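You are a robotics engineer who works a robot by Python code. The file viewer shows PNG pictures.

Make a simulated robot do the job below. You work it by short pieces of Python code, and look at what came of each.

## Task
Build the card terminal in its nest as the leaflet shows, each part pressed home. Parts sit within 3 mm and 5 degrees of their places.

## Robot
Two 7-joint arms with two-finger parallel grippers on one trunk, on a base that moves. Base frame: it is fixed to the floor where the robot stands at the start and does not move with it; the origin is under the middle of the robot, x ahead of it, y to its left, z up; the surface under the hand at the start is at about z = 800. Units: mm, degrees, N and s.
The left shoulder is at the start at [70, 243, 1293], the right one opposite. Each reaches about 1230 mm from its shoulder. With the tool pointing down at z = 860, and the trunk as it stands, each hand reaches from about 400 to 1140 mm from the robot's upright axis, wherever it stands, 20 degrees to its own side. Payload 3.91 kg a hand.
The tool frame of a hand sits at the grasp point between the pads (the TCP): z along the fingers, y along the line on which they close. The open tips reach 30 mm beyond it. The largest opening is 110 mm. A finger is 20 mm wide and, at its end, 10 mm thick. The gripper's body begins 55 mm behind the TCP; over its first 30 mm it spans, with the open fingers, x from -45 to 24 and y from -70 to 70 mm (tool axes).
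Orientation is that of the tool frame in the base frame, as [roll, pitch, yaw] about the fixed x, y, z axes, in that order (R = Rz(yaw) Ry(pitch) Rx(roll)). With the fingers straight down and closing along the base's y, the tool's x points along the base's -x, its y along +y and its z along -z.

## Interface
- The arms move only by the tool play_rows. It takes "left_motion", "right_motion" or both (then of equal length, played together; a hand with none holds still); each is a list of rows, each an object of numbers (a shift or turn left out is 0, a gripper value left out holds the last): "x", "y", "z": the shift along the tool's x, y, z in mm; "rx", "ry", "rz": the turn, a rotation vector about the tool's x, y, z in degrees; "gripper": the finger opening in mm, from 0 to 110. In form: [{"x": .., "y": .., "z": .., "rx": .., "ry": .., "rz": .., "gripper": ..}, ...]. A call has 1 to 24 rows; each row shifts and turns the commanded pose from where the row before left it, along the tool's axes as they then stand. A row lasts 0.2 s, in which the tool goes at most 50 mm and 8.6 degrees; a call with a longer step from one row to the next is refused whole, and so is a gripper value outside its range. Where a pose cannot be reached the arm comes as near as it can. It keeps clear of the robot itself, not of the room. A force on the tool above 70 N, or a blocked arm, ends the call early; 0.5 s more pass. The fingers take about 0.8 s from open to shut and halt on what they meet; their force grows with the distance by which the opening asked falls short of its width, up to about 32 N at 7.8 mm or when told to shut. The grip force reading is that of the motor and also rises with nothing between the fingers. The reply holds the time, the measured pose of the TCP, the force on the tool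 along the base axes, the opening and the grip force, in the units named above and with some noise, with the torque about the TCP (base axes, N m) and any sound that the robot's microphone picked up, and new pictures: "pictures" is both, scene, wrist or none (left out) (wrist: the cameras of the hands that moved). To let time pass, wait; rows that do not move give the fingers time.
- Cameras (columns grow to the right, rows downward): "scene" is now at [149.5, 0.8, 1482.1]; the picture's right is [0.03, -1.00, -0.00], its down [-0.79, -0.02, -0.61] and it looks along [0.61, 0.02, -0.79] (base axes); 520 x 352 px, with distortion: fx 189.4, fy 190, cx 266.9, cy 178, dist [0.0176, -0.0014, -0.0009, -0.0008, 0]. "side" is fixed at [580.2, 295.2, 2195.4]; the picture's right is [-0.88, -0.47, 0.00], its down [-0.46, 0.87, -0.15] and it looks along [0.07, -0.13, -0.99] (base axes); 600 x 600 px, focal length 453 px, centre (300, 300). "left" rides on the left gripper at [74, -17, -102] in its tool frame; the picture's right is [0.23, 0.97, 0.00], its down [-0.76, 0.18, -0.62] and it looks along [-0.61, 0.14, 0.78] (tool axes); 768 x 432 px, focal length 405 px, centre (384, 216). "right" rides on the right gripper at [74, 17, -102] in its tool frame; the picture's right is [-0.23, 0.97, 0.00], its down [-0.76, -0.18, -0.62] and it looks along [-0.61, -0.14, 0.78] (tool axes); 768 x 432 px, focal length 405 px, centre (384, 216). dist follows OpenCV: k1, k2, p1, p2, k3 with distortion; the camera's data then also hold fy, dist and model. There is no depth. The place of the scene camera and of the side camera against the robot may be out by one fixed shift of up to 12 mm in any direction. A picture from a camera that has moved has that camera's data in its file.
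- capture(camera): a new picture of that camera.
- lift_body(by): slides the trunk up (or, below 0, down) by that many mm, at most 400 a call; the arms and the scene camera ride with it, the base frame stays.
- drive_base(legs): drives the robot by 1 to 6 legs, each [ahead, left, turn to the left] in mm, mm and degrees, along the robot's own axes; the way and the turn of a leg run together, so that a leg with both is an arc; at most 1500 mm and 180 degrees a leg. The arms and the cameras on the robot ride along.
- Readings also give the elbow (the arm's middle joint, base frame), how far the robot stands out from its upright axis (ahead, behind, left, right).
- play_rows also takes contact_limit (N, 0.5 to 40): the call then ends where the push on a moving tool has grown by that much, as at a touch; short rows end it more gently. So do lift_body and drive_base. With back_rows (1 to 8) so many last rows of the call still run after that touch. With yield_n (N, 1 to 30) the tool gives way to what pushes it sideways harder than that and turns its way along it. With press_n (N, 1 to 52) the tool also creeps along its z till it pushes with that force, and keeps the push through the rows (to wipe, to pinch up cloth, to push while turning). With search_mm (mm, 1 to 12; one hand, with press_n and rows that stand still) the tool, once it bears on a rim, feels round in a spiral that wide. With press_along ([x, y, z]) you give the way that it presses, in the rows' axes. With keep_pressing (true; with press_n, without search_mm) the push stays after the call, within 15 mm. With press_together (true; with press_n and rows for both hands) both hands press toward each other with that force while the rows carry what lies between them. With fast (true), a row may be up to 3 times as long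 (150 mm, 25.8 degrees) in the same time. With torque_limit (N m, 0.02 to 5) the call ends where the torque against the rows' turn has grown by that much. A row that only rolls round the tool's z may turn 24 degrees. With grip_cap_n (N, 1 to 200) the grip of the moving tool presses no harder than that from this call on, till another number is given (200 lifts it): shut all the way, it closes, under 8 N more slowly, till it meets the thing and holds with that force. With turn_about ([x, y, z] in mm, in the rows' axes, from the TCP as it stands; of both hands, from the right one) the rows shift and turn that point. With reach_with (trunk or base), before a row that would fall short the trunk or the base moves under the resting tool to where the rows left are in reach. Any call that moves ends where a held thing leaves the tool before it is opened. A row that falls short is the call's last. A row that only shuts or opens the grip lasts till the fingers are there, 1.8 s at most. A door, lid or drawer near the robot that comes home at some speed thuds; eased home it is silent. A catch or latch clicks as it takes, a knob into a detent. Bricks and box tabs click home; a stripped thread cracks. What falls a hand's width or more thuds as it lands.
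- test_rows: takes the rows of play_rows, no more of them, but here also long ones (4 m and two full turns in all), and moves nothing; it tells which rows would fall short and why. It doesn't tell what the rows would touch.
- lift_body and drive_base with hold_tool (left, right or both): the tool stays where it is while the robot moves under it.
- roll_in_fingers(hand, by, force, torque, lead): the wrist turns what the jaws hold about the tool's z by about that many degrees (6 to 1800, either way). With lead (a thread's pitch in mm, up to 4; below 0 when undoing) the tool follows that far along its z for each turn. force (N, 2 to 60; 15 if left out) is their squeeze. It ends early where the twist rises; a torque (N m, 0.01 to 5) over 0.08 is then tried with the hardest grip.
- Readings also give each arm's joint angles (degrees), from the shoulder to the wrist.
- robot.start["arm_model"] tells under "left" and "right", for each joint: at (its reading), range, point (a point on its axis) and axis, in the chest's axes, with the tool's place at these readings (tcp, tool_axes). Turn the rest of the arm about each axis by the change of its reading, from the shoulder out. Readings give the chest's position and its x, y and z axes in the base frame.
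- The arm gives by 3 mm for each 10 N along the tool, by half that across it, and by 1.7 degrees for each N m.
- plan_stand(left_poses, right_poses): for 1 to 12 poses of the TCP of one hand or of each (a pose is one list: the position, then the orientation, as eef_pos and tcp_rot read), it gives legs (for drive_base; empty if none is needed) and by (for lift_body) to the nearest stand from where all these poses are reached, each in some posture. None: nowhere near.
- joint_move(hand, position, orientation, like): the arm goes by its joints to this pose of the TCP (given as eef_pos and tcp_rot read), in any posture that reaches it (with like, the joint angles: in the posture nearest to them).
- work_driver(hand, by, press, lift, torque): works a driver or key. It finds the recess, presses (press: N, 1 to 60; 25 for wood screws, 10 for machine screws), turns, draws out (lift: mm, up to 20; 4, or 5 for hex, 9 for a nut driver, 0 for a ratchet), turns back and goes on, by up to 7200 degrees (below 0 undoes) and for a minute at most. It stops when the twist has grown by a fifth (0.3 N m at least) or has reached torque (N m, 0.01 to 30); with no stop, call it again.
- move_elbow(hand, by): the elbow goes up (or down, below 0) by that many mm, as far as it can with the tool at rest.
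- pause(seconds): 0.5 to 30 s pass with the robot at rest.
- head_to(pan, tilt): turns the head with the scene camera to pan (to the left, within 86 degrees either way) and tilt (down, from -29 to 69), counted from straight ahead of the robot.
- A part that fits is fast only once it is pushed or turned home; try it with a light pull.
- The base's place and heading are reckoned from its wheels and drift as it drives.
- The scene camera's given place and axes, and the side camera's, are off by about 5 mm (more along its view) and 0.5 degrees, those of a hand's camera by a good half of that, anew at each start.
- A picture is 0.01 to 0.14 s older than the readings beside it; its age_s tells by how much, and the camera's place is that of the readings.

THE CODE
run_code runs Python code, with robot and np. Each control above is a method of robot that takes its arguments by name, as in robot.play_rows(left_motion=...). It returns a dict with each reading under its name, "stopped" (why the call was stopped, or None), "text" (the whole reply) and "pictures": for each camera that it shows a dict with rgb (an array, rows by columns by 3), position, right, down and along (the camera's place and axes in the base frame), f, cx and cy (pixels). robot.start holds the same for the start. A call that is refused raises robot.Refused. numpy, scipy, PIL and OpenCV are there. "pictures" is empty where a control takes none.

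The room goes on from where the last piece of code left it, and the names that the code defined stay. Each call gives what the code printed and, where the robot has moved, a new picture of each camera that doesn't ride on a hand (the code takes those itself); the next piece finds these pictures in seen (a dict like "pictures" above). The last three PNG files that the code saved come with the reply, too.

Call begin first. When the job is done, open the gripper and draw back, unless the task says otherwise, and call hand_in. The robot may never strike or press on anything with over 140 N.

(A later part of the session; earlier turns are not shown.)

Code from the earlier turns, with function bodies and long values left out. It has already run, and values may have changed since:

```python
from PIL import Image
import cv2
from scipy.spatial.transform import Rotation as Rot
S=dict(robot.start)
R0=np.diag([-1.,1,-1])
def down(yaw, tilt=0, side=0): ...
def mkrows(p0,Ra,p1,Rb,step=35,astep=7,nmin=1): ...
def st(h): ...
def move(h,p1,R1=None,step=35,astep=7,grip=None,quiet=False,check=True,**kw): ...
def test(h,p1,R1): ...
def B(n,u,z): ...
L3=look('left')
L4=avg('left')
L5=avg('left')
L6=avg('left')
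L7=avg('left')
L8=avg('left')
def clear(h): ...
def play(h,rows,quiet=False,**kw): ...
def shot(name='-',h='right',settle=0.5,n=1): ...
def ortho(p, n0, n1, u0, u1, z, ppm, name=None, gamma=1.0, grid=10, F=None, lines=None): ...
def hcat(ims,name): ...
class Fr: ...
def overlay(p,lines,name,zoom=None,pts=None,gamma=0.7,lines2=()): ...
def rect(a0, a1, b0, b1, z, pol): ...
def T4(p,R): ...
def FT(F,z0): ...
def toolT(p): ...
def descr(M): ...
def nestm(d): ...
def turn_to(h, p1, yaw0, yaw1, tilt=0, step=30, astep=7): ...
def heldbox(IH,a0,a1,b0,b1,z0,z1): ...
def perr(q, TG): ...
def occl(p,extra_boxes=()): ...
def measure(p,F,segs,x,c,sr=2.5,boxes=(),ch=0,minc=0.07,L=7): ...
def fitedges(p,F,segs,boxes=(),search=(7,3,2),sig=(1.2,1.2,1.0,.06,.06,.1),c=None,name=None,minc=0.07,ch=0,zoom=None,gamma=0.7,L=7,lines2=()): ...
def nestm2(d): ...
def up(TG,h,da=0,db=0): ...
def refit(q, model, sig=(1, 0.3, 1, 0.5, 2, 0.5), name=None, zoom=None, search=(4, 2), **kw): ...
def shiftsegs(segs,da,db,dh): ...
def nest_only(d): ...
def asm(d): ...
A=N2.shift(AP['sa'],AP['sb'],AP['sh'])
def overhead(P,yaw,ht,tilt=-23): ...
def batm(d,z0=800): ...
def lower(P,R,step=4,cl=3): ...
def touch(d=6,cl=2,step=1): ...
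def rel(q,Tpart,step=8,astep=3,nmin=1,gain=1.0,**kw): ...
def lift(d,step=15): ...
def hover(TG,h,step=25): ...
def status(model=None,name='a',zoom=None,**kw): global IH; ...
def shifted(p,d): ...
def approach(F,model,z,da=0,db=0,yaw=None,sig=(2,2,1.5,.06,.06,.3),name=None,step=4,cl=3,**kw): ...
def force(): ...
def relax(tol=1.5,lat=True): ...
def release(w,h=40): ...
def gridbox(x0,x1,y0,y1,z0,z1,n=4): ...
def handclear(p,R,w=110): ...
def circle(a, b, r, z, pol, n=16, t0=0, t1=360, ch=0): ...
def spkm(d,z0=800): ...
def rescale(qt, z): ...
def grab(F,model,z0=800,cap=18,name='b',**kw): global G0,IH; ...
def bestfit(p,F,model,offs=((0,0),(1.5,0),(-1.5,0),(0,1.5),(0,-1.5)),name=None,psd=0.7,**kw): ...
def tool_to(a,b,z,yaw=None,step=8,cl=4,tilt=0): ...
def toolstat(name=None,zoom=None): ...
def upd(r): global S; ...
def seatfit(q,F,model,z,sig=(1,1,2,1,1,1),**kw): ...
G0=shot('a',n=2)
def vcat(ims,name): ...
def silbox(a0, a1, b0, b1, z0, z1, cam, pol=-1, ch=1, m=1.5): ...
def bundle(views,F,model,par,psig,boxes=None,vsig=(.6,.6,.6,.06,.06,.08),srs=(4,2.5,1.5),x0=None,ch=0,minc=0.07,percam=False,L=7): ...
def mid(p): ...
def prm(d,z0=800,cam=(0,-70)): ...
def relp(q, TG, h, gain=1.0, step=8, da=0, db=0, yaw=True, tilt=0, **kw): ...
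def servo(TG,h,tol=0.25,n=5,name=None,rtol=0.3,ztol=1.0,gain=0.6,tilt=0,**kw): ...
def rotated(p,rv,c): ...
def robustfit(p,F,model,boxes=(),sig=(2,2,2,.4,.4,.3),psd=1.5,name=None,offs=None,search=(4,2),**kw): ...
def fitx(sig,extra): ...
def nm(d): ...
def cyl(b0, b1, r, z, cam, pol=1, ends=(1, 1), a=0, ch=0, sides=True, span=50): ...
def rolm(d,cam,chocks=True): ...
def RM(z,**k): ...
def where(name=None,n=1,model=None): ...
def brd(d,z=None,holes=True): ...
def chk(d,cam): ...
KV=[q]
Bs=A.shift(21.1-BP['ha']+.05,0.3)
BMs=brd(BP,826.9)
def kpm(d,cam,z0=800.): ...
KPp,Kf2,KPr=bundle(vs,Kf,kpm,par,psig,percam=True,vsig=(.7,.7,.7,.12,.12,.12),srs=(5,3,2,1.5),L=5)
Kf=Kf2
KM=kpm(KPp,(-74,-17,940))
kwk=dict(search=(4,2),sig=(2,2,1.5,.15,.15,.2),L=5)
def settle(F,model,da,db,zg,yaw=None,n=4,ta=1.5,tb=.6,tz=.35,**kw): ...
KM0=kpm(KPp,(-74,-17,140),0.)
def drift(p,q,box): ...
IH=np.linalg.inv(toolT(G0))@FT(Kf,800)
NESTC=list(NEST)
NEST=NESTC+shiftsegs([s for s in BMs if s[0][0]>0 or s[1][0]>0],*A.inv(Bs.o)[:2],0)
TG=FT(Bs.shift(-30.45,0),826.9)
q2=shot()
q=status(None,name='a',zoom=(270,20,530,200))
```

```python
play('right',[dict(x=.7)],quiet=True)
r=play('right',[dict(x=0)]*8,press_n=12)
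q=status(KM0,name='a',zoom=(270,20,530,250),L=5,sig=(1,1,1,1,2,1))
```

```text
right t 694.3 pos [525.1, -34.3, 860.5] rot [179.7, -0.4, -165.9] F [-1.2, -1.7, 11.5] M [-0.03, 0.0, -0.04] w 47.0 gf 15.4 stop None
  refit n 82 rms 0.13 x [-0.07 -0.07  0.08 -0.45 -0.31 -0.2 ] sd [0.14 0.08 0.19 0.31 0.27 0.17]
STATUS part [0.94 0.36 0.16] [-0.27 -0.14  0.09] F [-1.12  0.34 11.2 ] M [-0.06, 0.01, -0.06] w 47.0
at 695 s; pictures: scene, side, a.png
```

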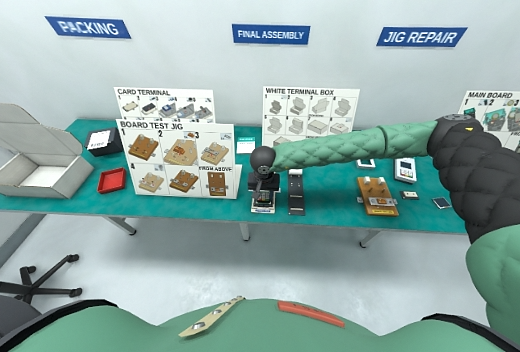

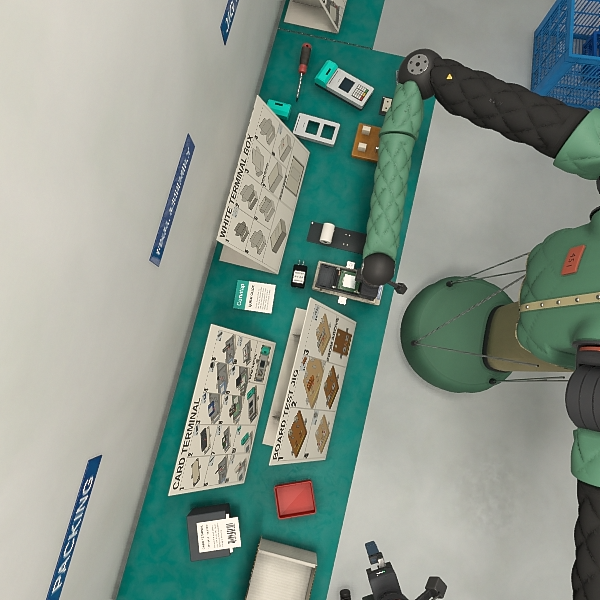

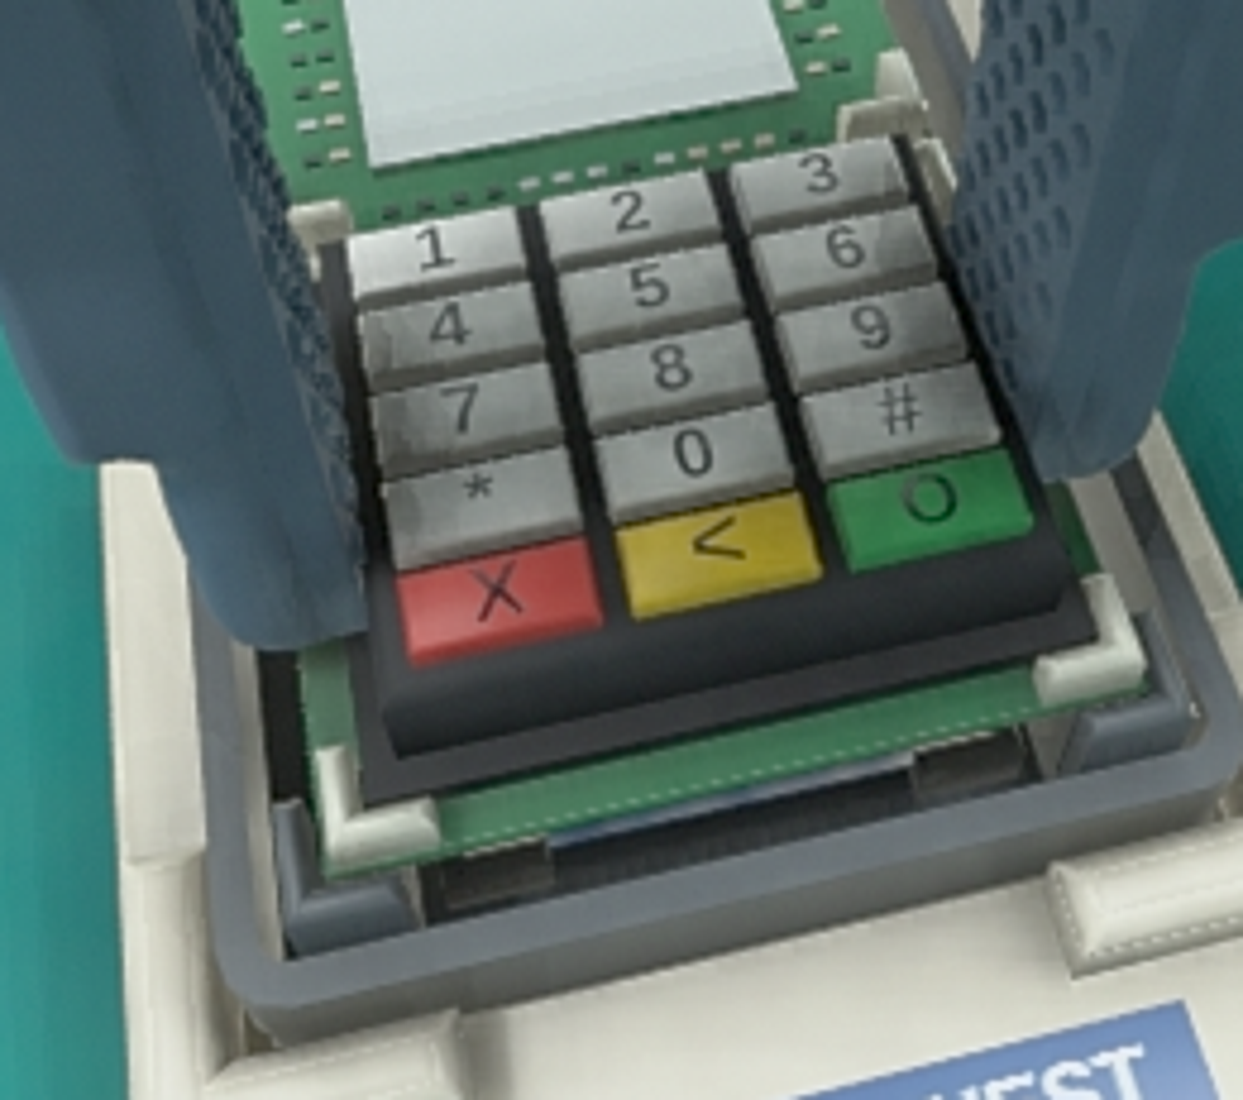

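```python
r=play('right',[dict(x=0)]*8,press_n=22)
q=status(KM0,name=None,L=5,sig=(1,1,1,1,2,1))
relax(); play('right',[dict(gripper=60)]); HB=[]
lift(12,4); lift(16,8); play('right',[dict(gripper=100)],quiet=True)
p,R=overhead(Bs(-28,0,827),A.hd,190); move('right',p,R,step=20,quiet=True); q=where(n=3); print(q['off'],q['fit']['n'],q['fit']['rms']); KV.append(q)
ortho(q,-62,10,-36,36,829,15,'a',F=Bs,grid=5,gamma=.55)
Ks=Bs.shift(-30.45,0); seatfit(q,Ks,kpm(KPp,Ks.inv(q['position']),826.9)[4:],826.9,L=5);
p,R=overhead(Bs(22,0,827),A.hd,185); move('right',p,R,step=20,quiet=True); q=where(n=3); print(q['off'],q['fit']['n'],q['fit']['rms']); KV.append(q)
ortho(q,-14,60,-36,36,831,15,'b',F=Bs,grid=5,gamma=.8);
```

```text
right t 696.6 pos [525.5, -33.3, 858.3] rot [179.9, -0.3, -165.9] F [-0.8, -1.6, 21.3] M [-0.16, 0.01, -0.05] w 47.0 gf 15.5 stop None
  refit n 82 rms 0.12 x [-0.01 -0.02  0.39  0.1   0.01 -0.02] sd [0.14 0.08 0.19 0.31 0.27 0.17]
STATUS part [0.99 0.34 0.06] [-0.23 -0.18  0.02] F [-1.43  2.01 22.1 ] M [-0.15, -0.02, -0.1] w 47.0
relax [-1.1  0.2 -0.2] 3
right t 701.4 pos [525.9, -33.4, 858.4] rot [179.9, -0.4, -166.0] F [-0.8, -1.3, -0.3] M [0.0, 0.0, -0.02] w 59.9 gf 0.0 stop None
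[ 0.57 -1.54  0.06] 148 0.12863335489796401
  seat [ 0.13  0.28 -0.19] rot [-0.2   0.03  0.04] n 75 rms 0.07 sd [0.2  0.18 0.35 0.82 0.87 0.11]
[ 0.47 -0.18  0.28] 170 0.2468442799343614
at 707 s; pictures: scene, side, a.png, b.png
```

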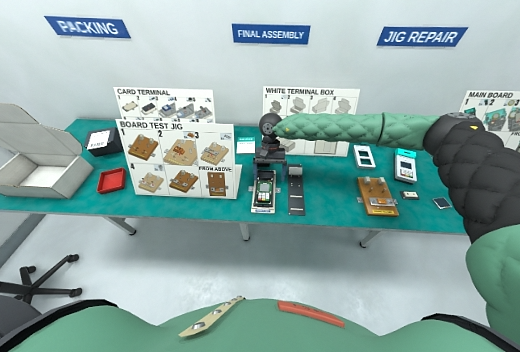

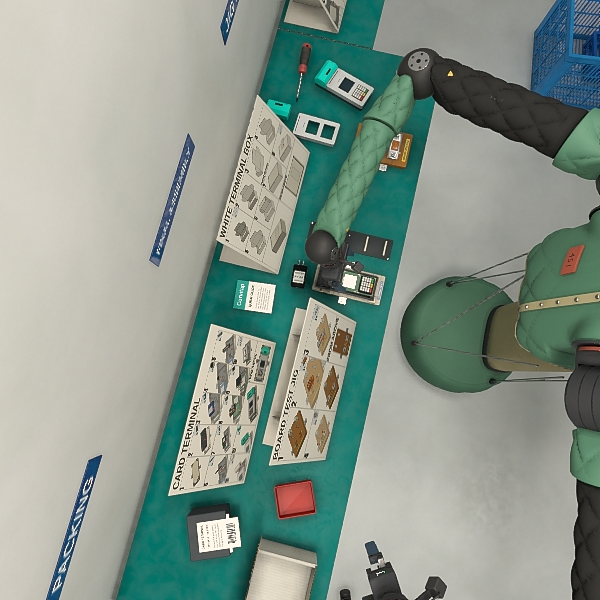

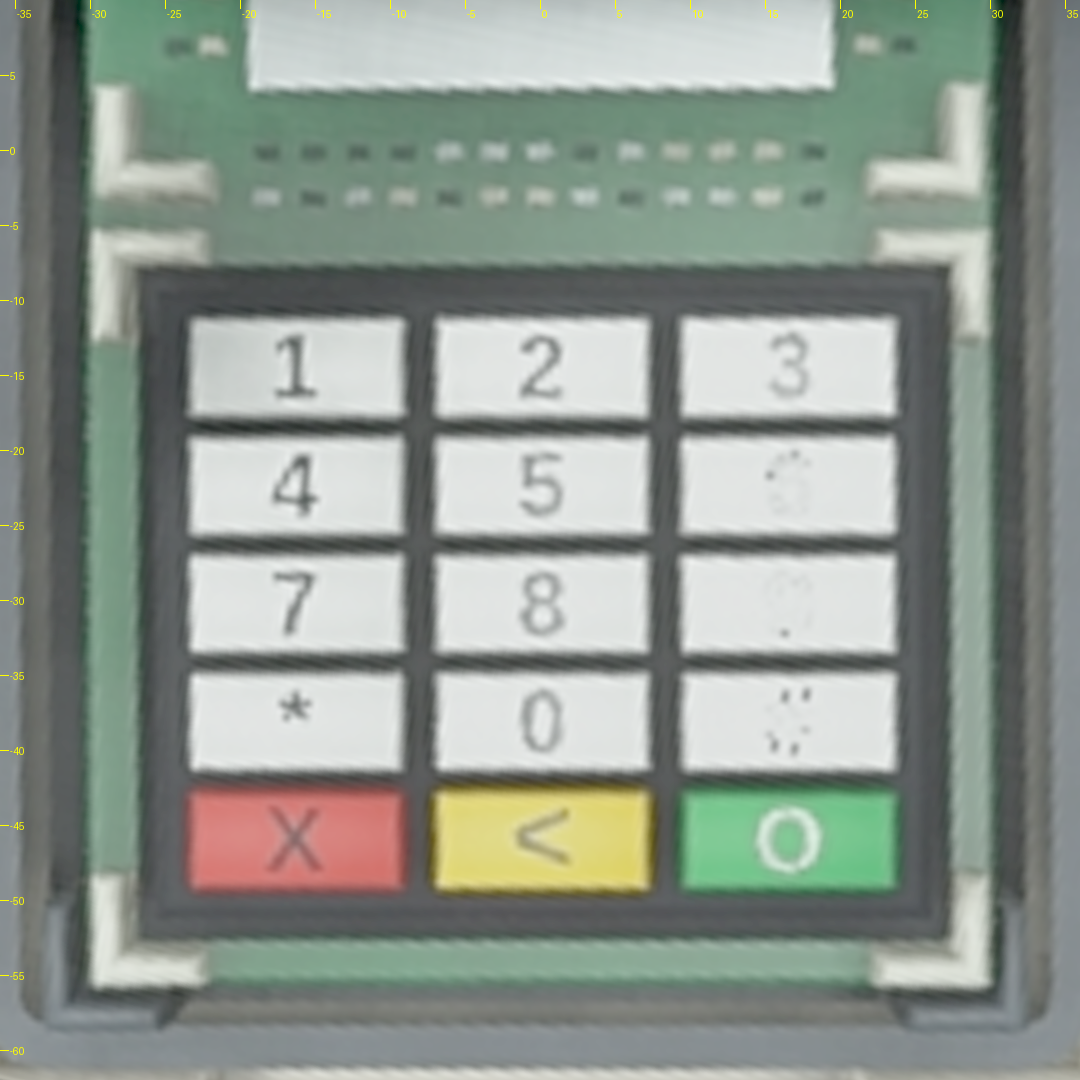

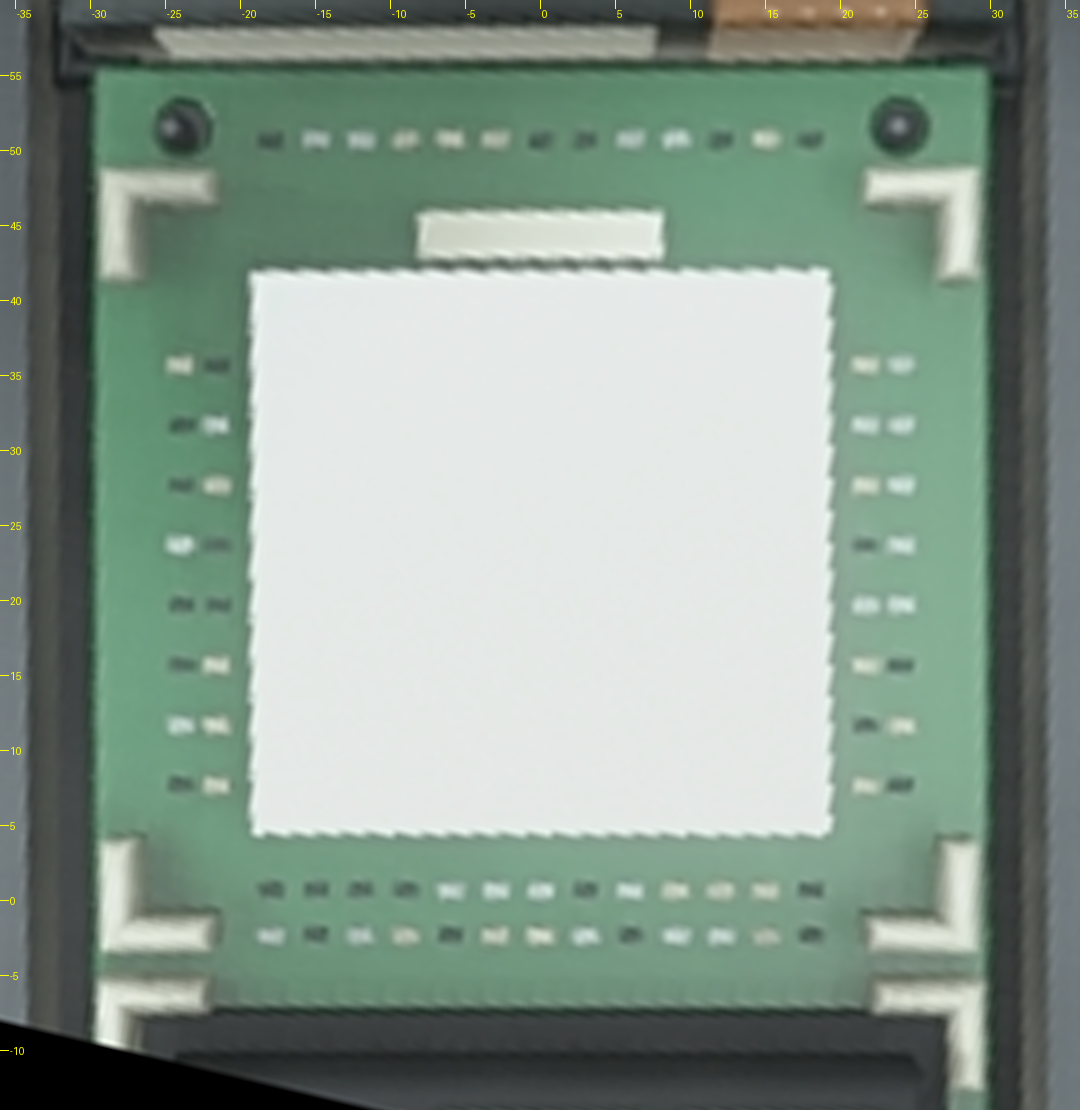

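```python
def rot(p): return Image.fromarray(p['rgb'][::-1,::-1])
vcat([hcat([rot(L3),rot(L4)],'c') or Image.open('c.png').copy(), hcat([rot(L5),rot(L6)],'c') or Image.open('c.png').copy(), hcat([rot(L7),rot(L8)],'c') or Image.open('c.png').copy()],'a')
```

```text
at 707 s; pictures: c.png, a.png
```

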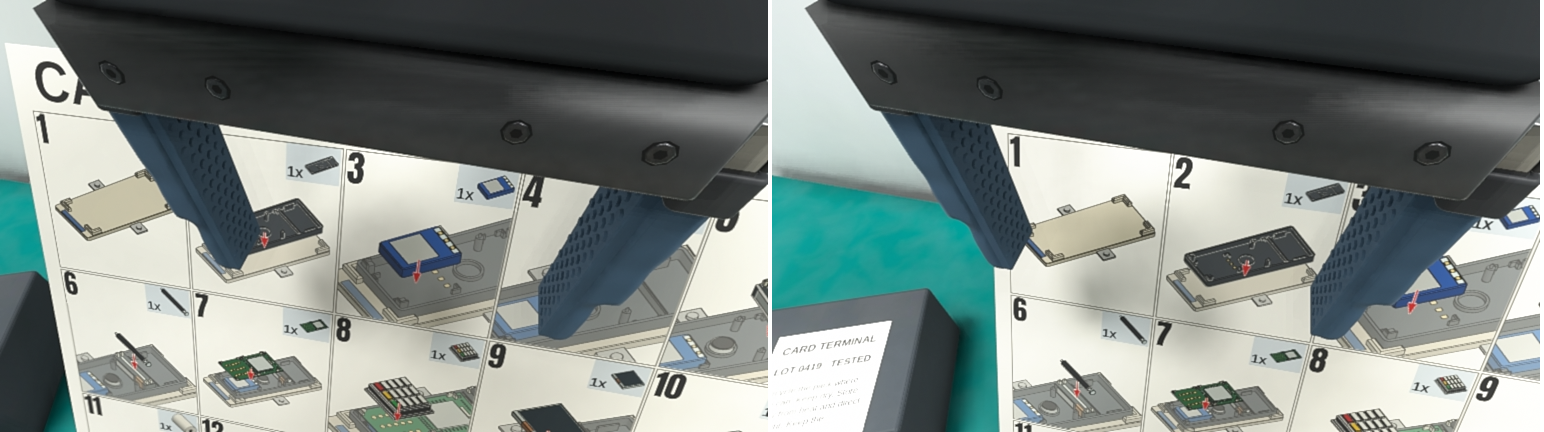

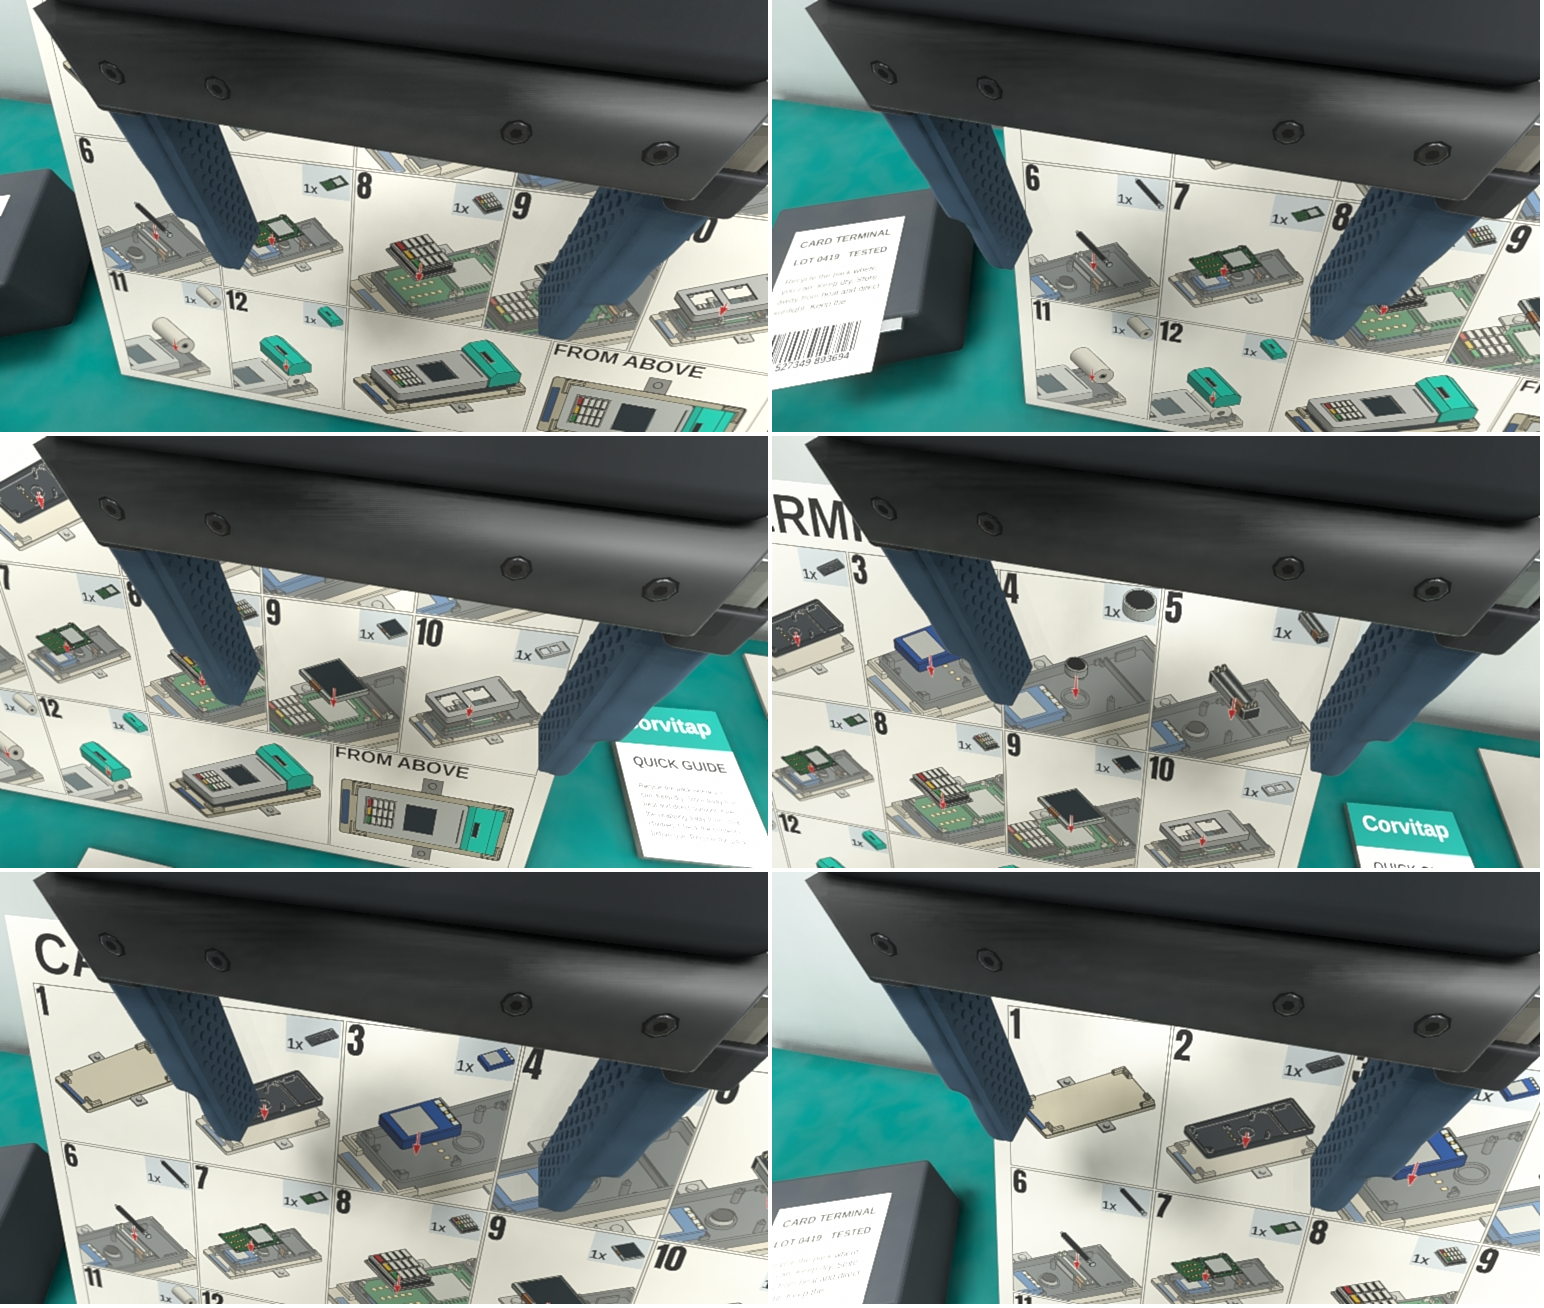

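```python
rot(L5).crop((260,160,420,310)).resize((1280,1200),Image.LANCZOS).save('a.png')
rot(L5).crop((40,170,580,430)).resize((1620,780),Image.LANCZOS).save('b.png')
rot(L4).crop((250,290,480,432)).resize((1380,852),Image.LANCZOS).save('c.png')
```

```text
at 707 s; pictures: a.png, b.png, c.png
```

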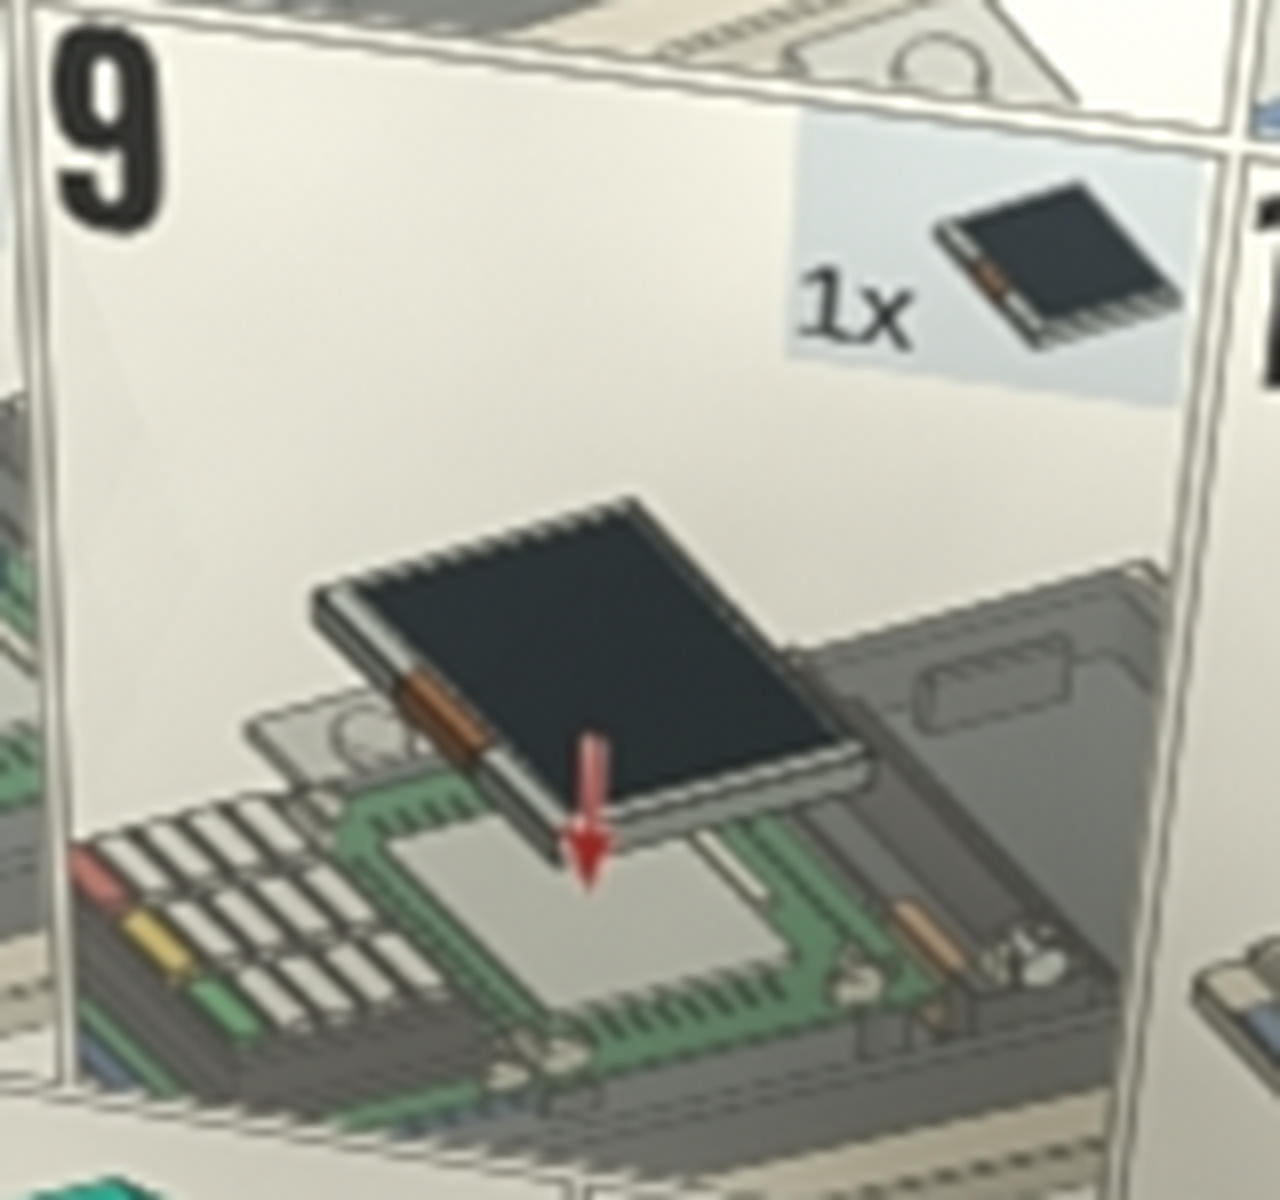

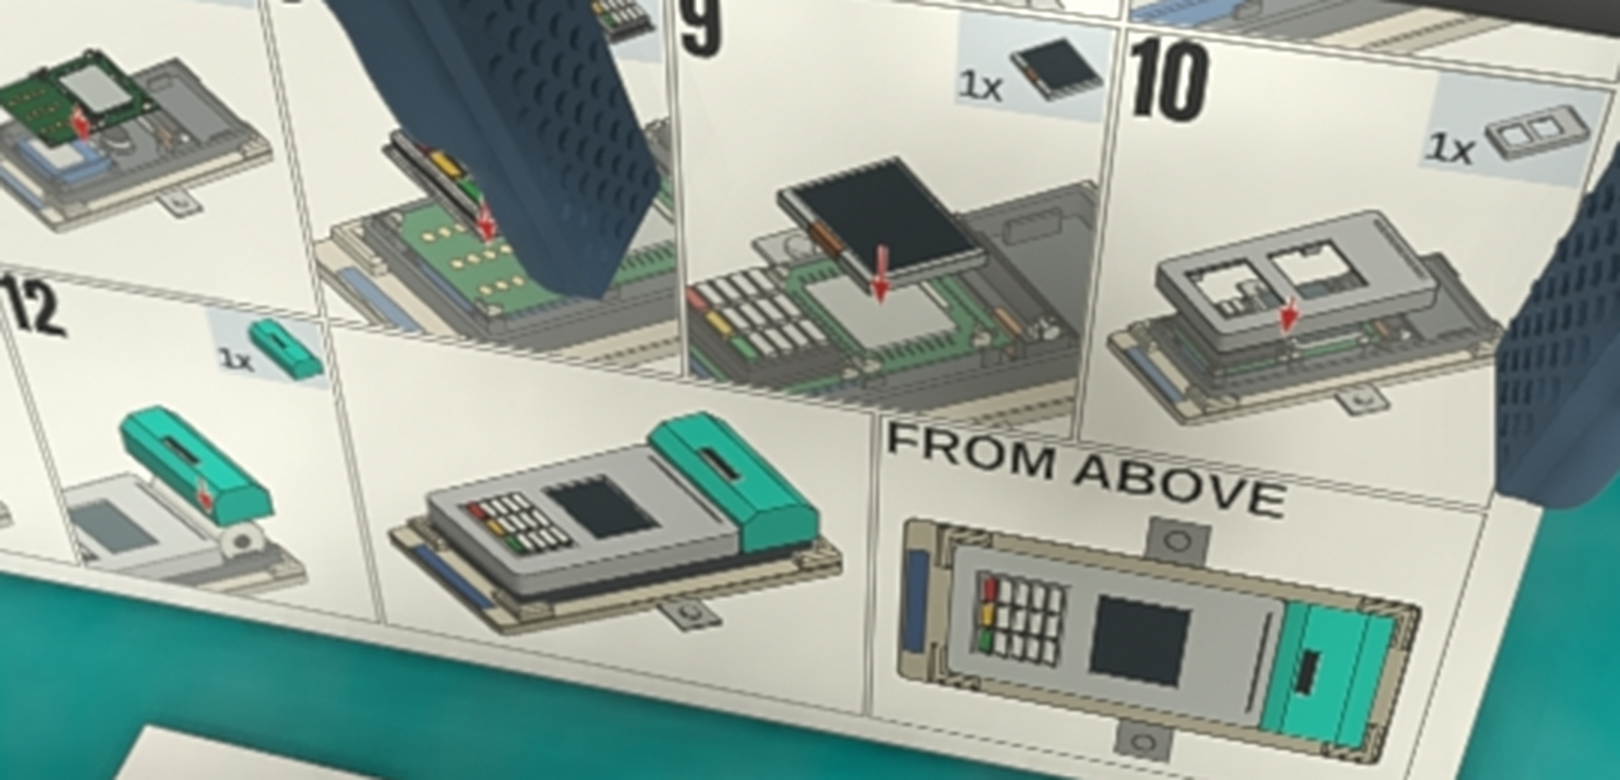

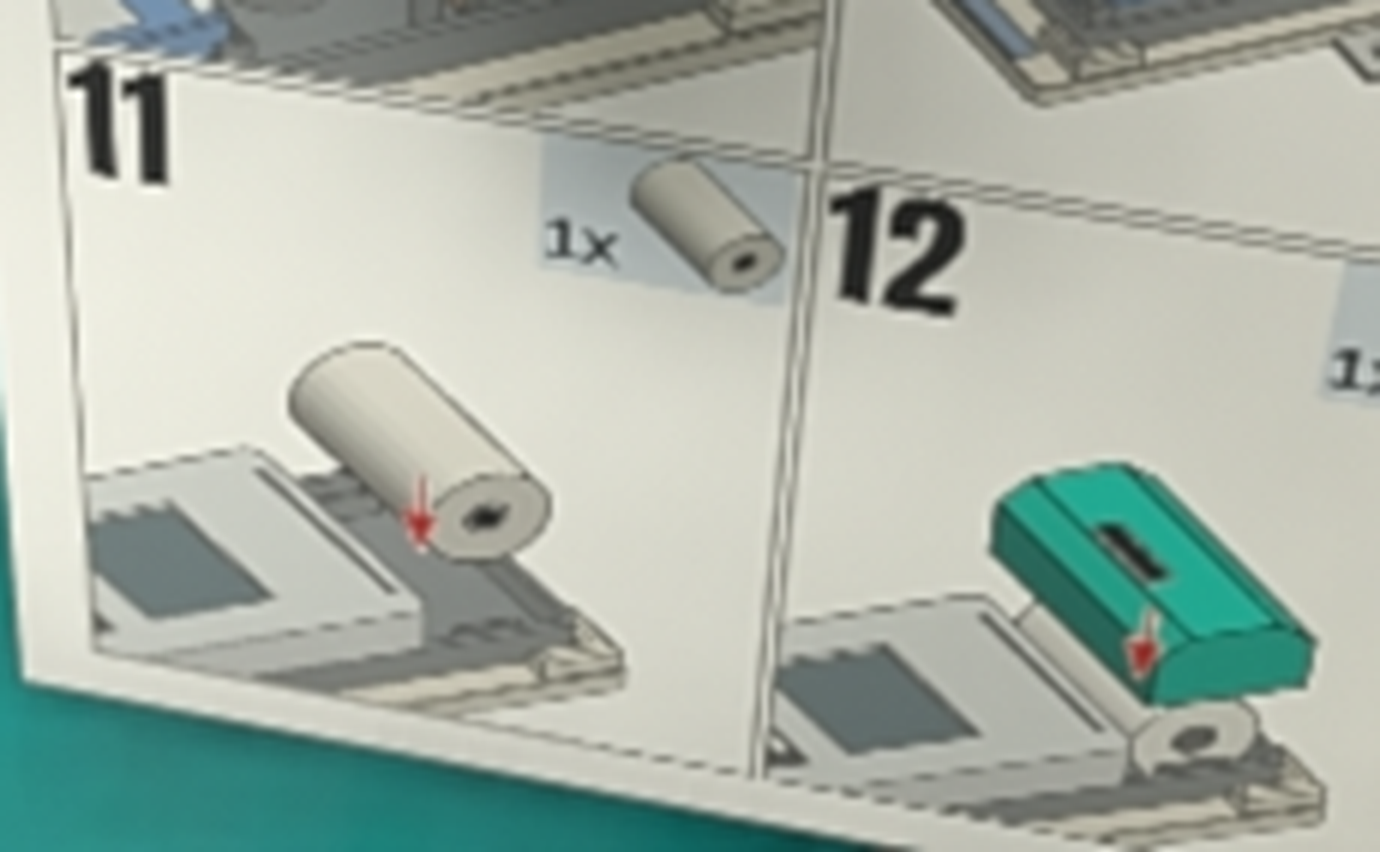

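```python
move('right',A(-10,30,960),down(A.hd),step=30,quiet=True,grip=90)
p=B(507,899,960); print(test('right',p,down(14))['text'])
move('right',B(520,560,990),down(14),step=35,quiet=True); move('right',B(507,899,930),down(14),step=35,quiet=True)
DV=[shot('a',n=2)]; clear('right'); print(S['right_joint angles'])
ortho(mid(DV[0]),450,570,840,960,804,8,'b')
```

```text
every row is in reach
every row is in reach
tcp [511.79 897.67 930.5 ] wrist [ 511.14  897.32 1120.5 ] elbow [  37.09  982.79 1282.7 ] forearm axis dist {'lid': 1529, 'ear': 1456, 'ctl': 997, 'btj': 841, 'wtb': 485}
[75.9, 90.8, -94.8, 105.4, -95.1, 71.5, -163.5]
at 715 s; pictures: scene, side, a.png, b.png
```

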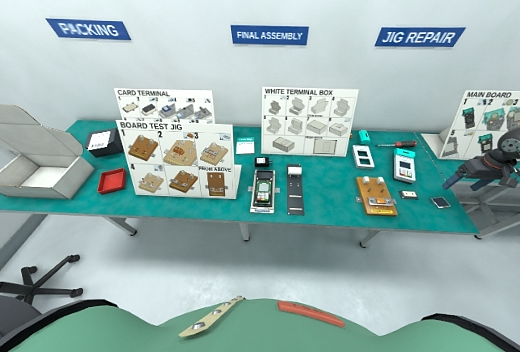

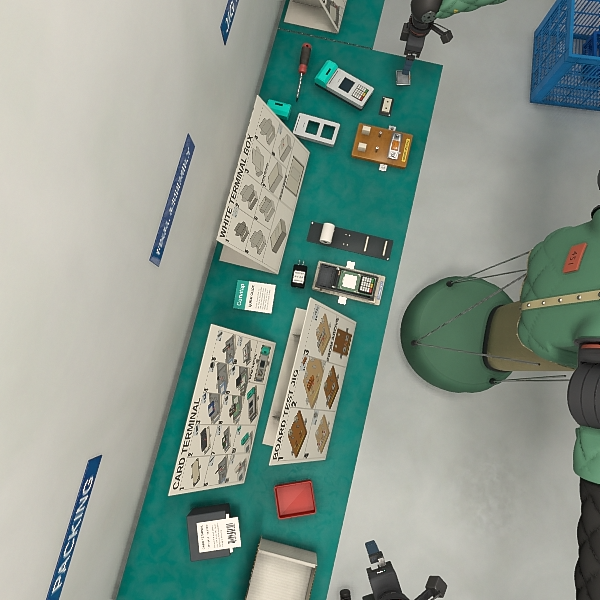

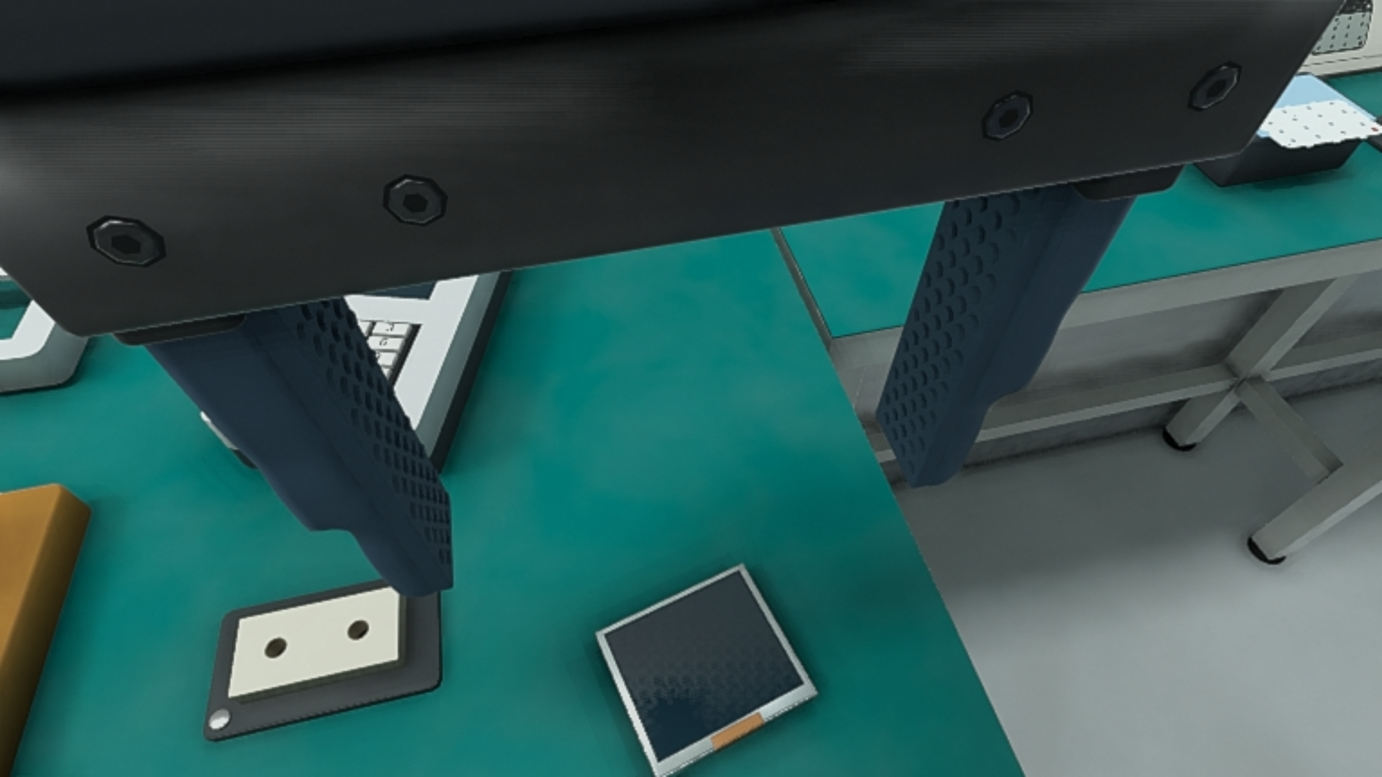

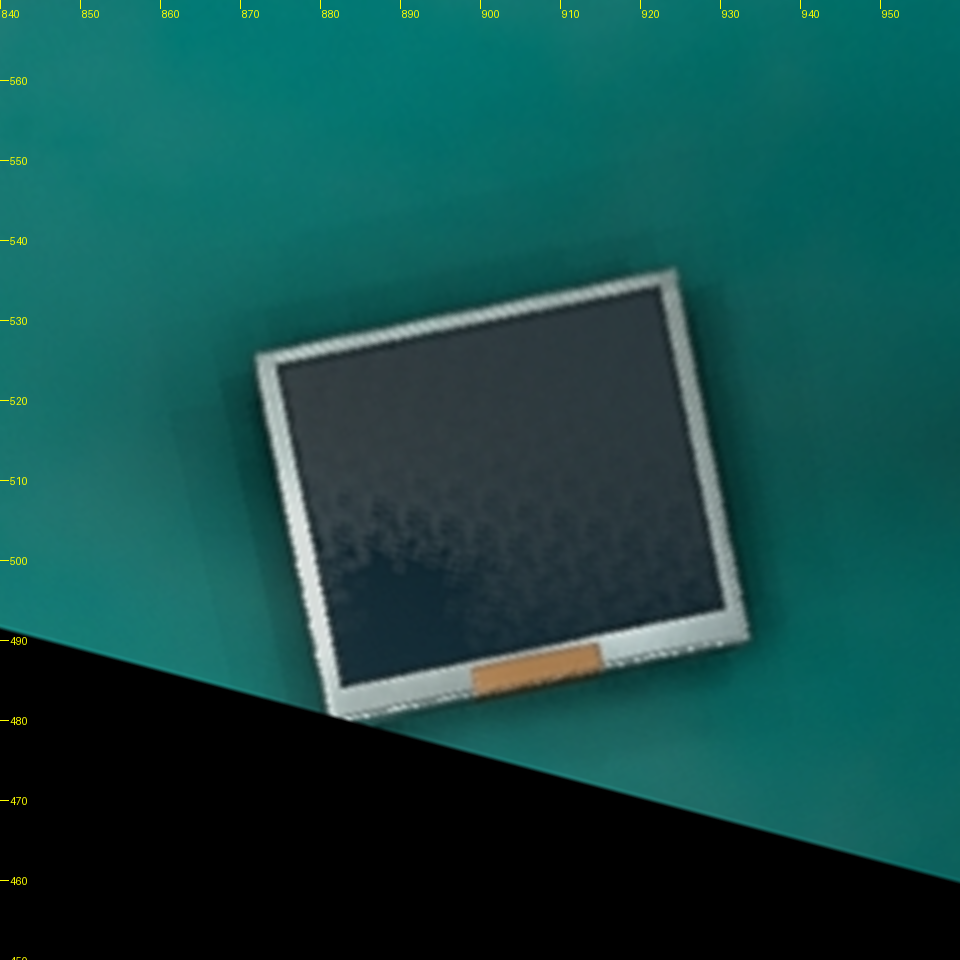

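```python
print([j['range'] for j in robot.start['arm_model']['right']['joints']] if 'joints' in robot.start['arm_model']['right'] else robot.start['arm_model']['right'])
hdB=np.degrees(np.arctan2(*(B(1,0,0)-B(0,0,0))[[1,0]])); print(hdB)
Df=Fr(B(508.2,902.5,0)[:2],hdB+11.3)
for z in (880,832): print(test('right',Df(0,0,z),down(Df.hd))['text'])
print([ (k,v) for k,v in S.items() if 'allow' in k])
```

```text
{'at': [60.97, 56.27, -46.88, 106.98, -100.9, 111.28, -137.46], 'range': [[-66.0, 170.0], [-23.0, 147.0], [-147.0, 147.0], [2.0, 144.0], [-164.0, 164.0], [-115.0, 115.0], [-172.0, 172.0]], 'point': [[57.1, -154.5, 1.5], [57.1, -241.2, 1.6], [136.3, -376.1, -41.2], [353.0, -676.0, -129.5], [488.2, -600.4, -75.6], [718.8, -386.2, 51.5], [719.8, -386.3, -3.4]], 'axis': [[0.0, -1.0, 0.001], [-0.4765, -0.0009, -0.8792], [0.4882, -0.8319, -0.2638], [-0.1519, -0.3786, 0.913], [0.6794, 0.6309, 0.3747], [-0.6762, 0.7366, -0.0141], [0.0189, -0.0018, -0.9998]], 'slides': [False, False, False, False, False, False, False], 'tcp': [722.4, -386.6, -138.4], 'tool_axes': [[-0.9998, -0.0004, -0.0189], [-0.0004, 1.0, -0.0018], [0.0189, -0.0018, -0.9998]]}
15.659999999999998
right hand would fall short: row 1 (row 1: joint 7 at its end (1 is at the shoulder); short by 17.0 mm and 4.0 degrees; another posture of the arm reaches the last pose; with reach_with the robot looks for a place from which the rows are in reach)
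right hand would fall short: row 1 (row 1: joint 7 at its end (1 is at the shoulder); short by 17.0 mm and 4.0 degrees; another posture of the arm reaches the last pose; with reach_with the robot looks for a place from which the rows are in reach)
right hand would fall short: row 1 (row 1: joint 7 at its end (1 is at the shoulder); short by 11.0 mm and 4.0 degrees; another posture of the arm reaches the last pose; with reach_with the robot looks for a place from which the rows are in reach)
right hand would fall short: row 1 (row 1: joint 7 at its end (1 is at the shoulder); short by 11.0 mm and 4.0 degrees; another posture of the arm reaches the last pose; with reach_with the robot looks for a place from which the rows are in reach)
[]
at 715 s; pictures: scene, side
```

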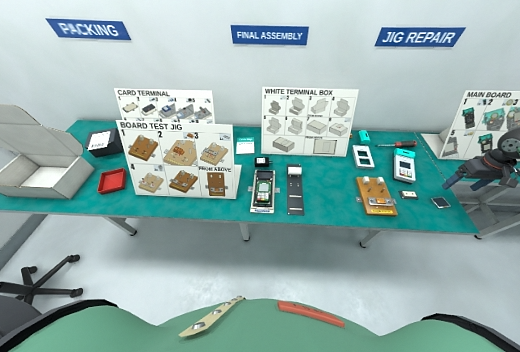

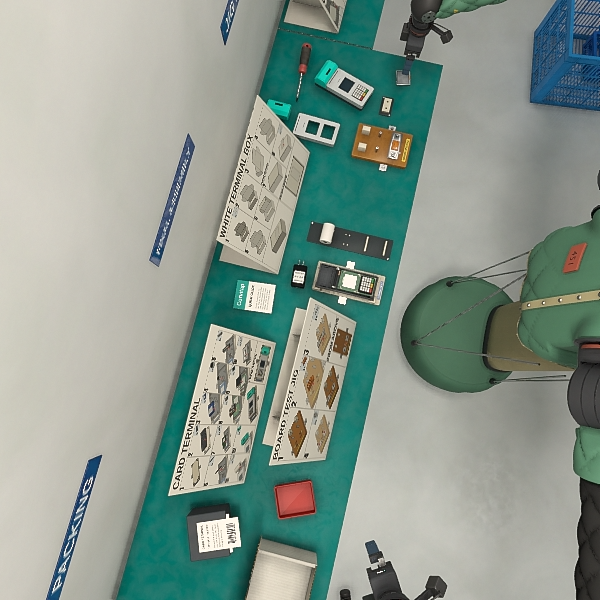

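```python
move('right',Df(-10,0,865),down(14),step=20,quiet=True); DV.append(shot(n=3))
turn_to('right',Df(0,0,870),14,Df.hd-90); DV.append(shot(n=3))
turn_to('right',Df(0,0,865),Df.hd-90,Df.hd-180); DV.append(shot('a',n=3))
move('right',Df(-35,0,855),down(Df.hd-180),step=20,quiet=True); DV.append(shot(n=3))
def dsm(d,cam,z0=800.):
    z=z0+d['h']
    S_=rect(-d['L'],d['L'],-d['W'],d['W'],z,1)
    a,b=cam[:2]
    keep=[b<d['W'],a<d['L'],b>-d['W'],a>-d['L']]
    S_=[s for s,k in zip(S_,keep)]
    g=rect(d['g0'],d['g1'],-d['gw'],d['gw'],z+d['gh'],-1)
    S_+=g[:3]+[((d['g0'],-d['gw'],z+d['gh']),(d['g0'],-9,z+d['gh']),-1),((d['g0'],9,z+d['gh']),(d['g0'],d['gw'],z+d['gh']),-1)]
    # outer edges whose side face shows are left out (bright on bright)
    return [s if (i>3 or keep[i]) else (s[0],s[1],s[2],0) for i,s in enumerate(S_)]
hcat([ortho(mid(DV[i]),-32,32,-32,32,804,9,F=Df,grid=10,gamma=.8) for i in (1,2,3)],'b')
```

```text
turn_to [507.87 902.39 870.8 ] [67.7, 88.6, -92.8, 102.5, -96.1, 65.6, -87.2]
turn_to [507.92 903.33 864.9 ] [63.2, 88.4, -88.8, 102.2, -96.7, 65.0, 3.2]
at 724 s; pictures: scene, side, a.png, b.png
```

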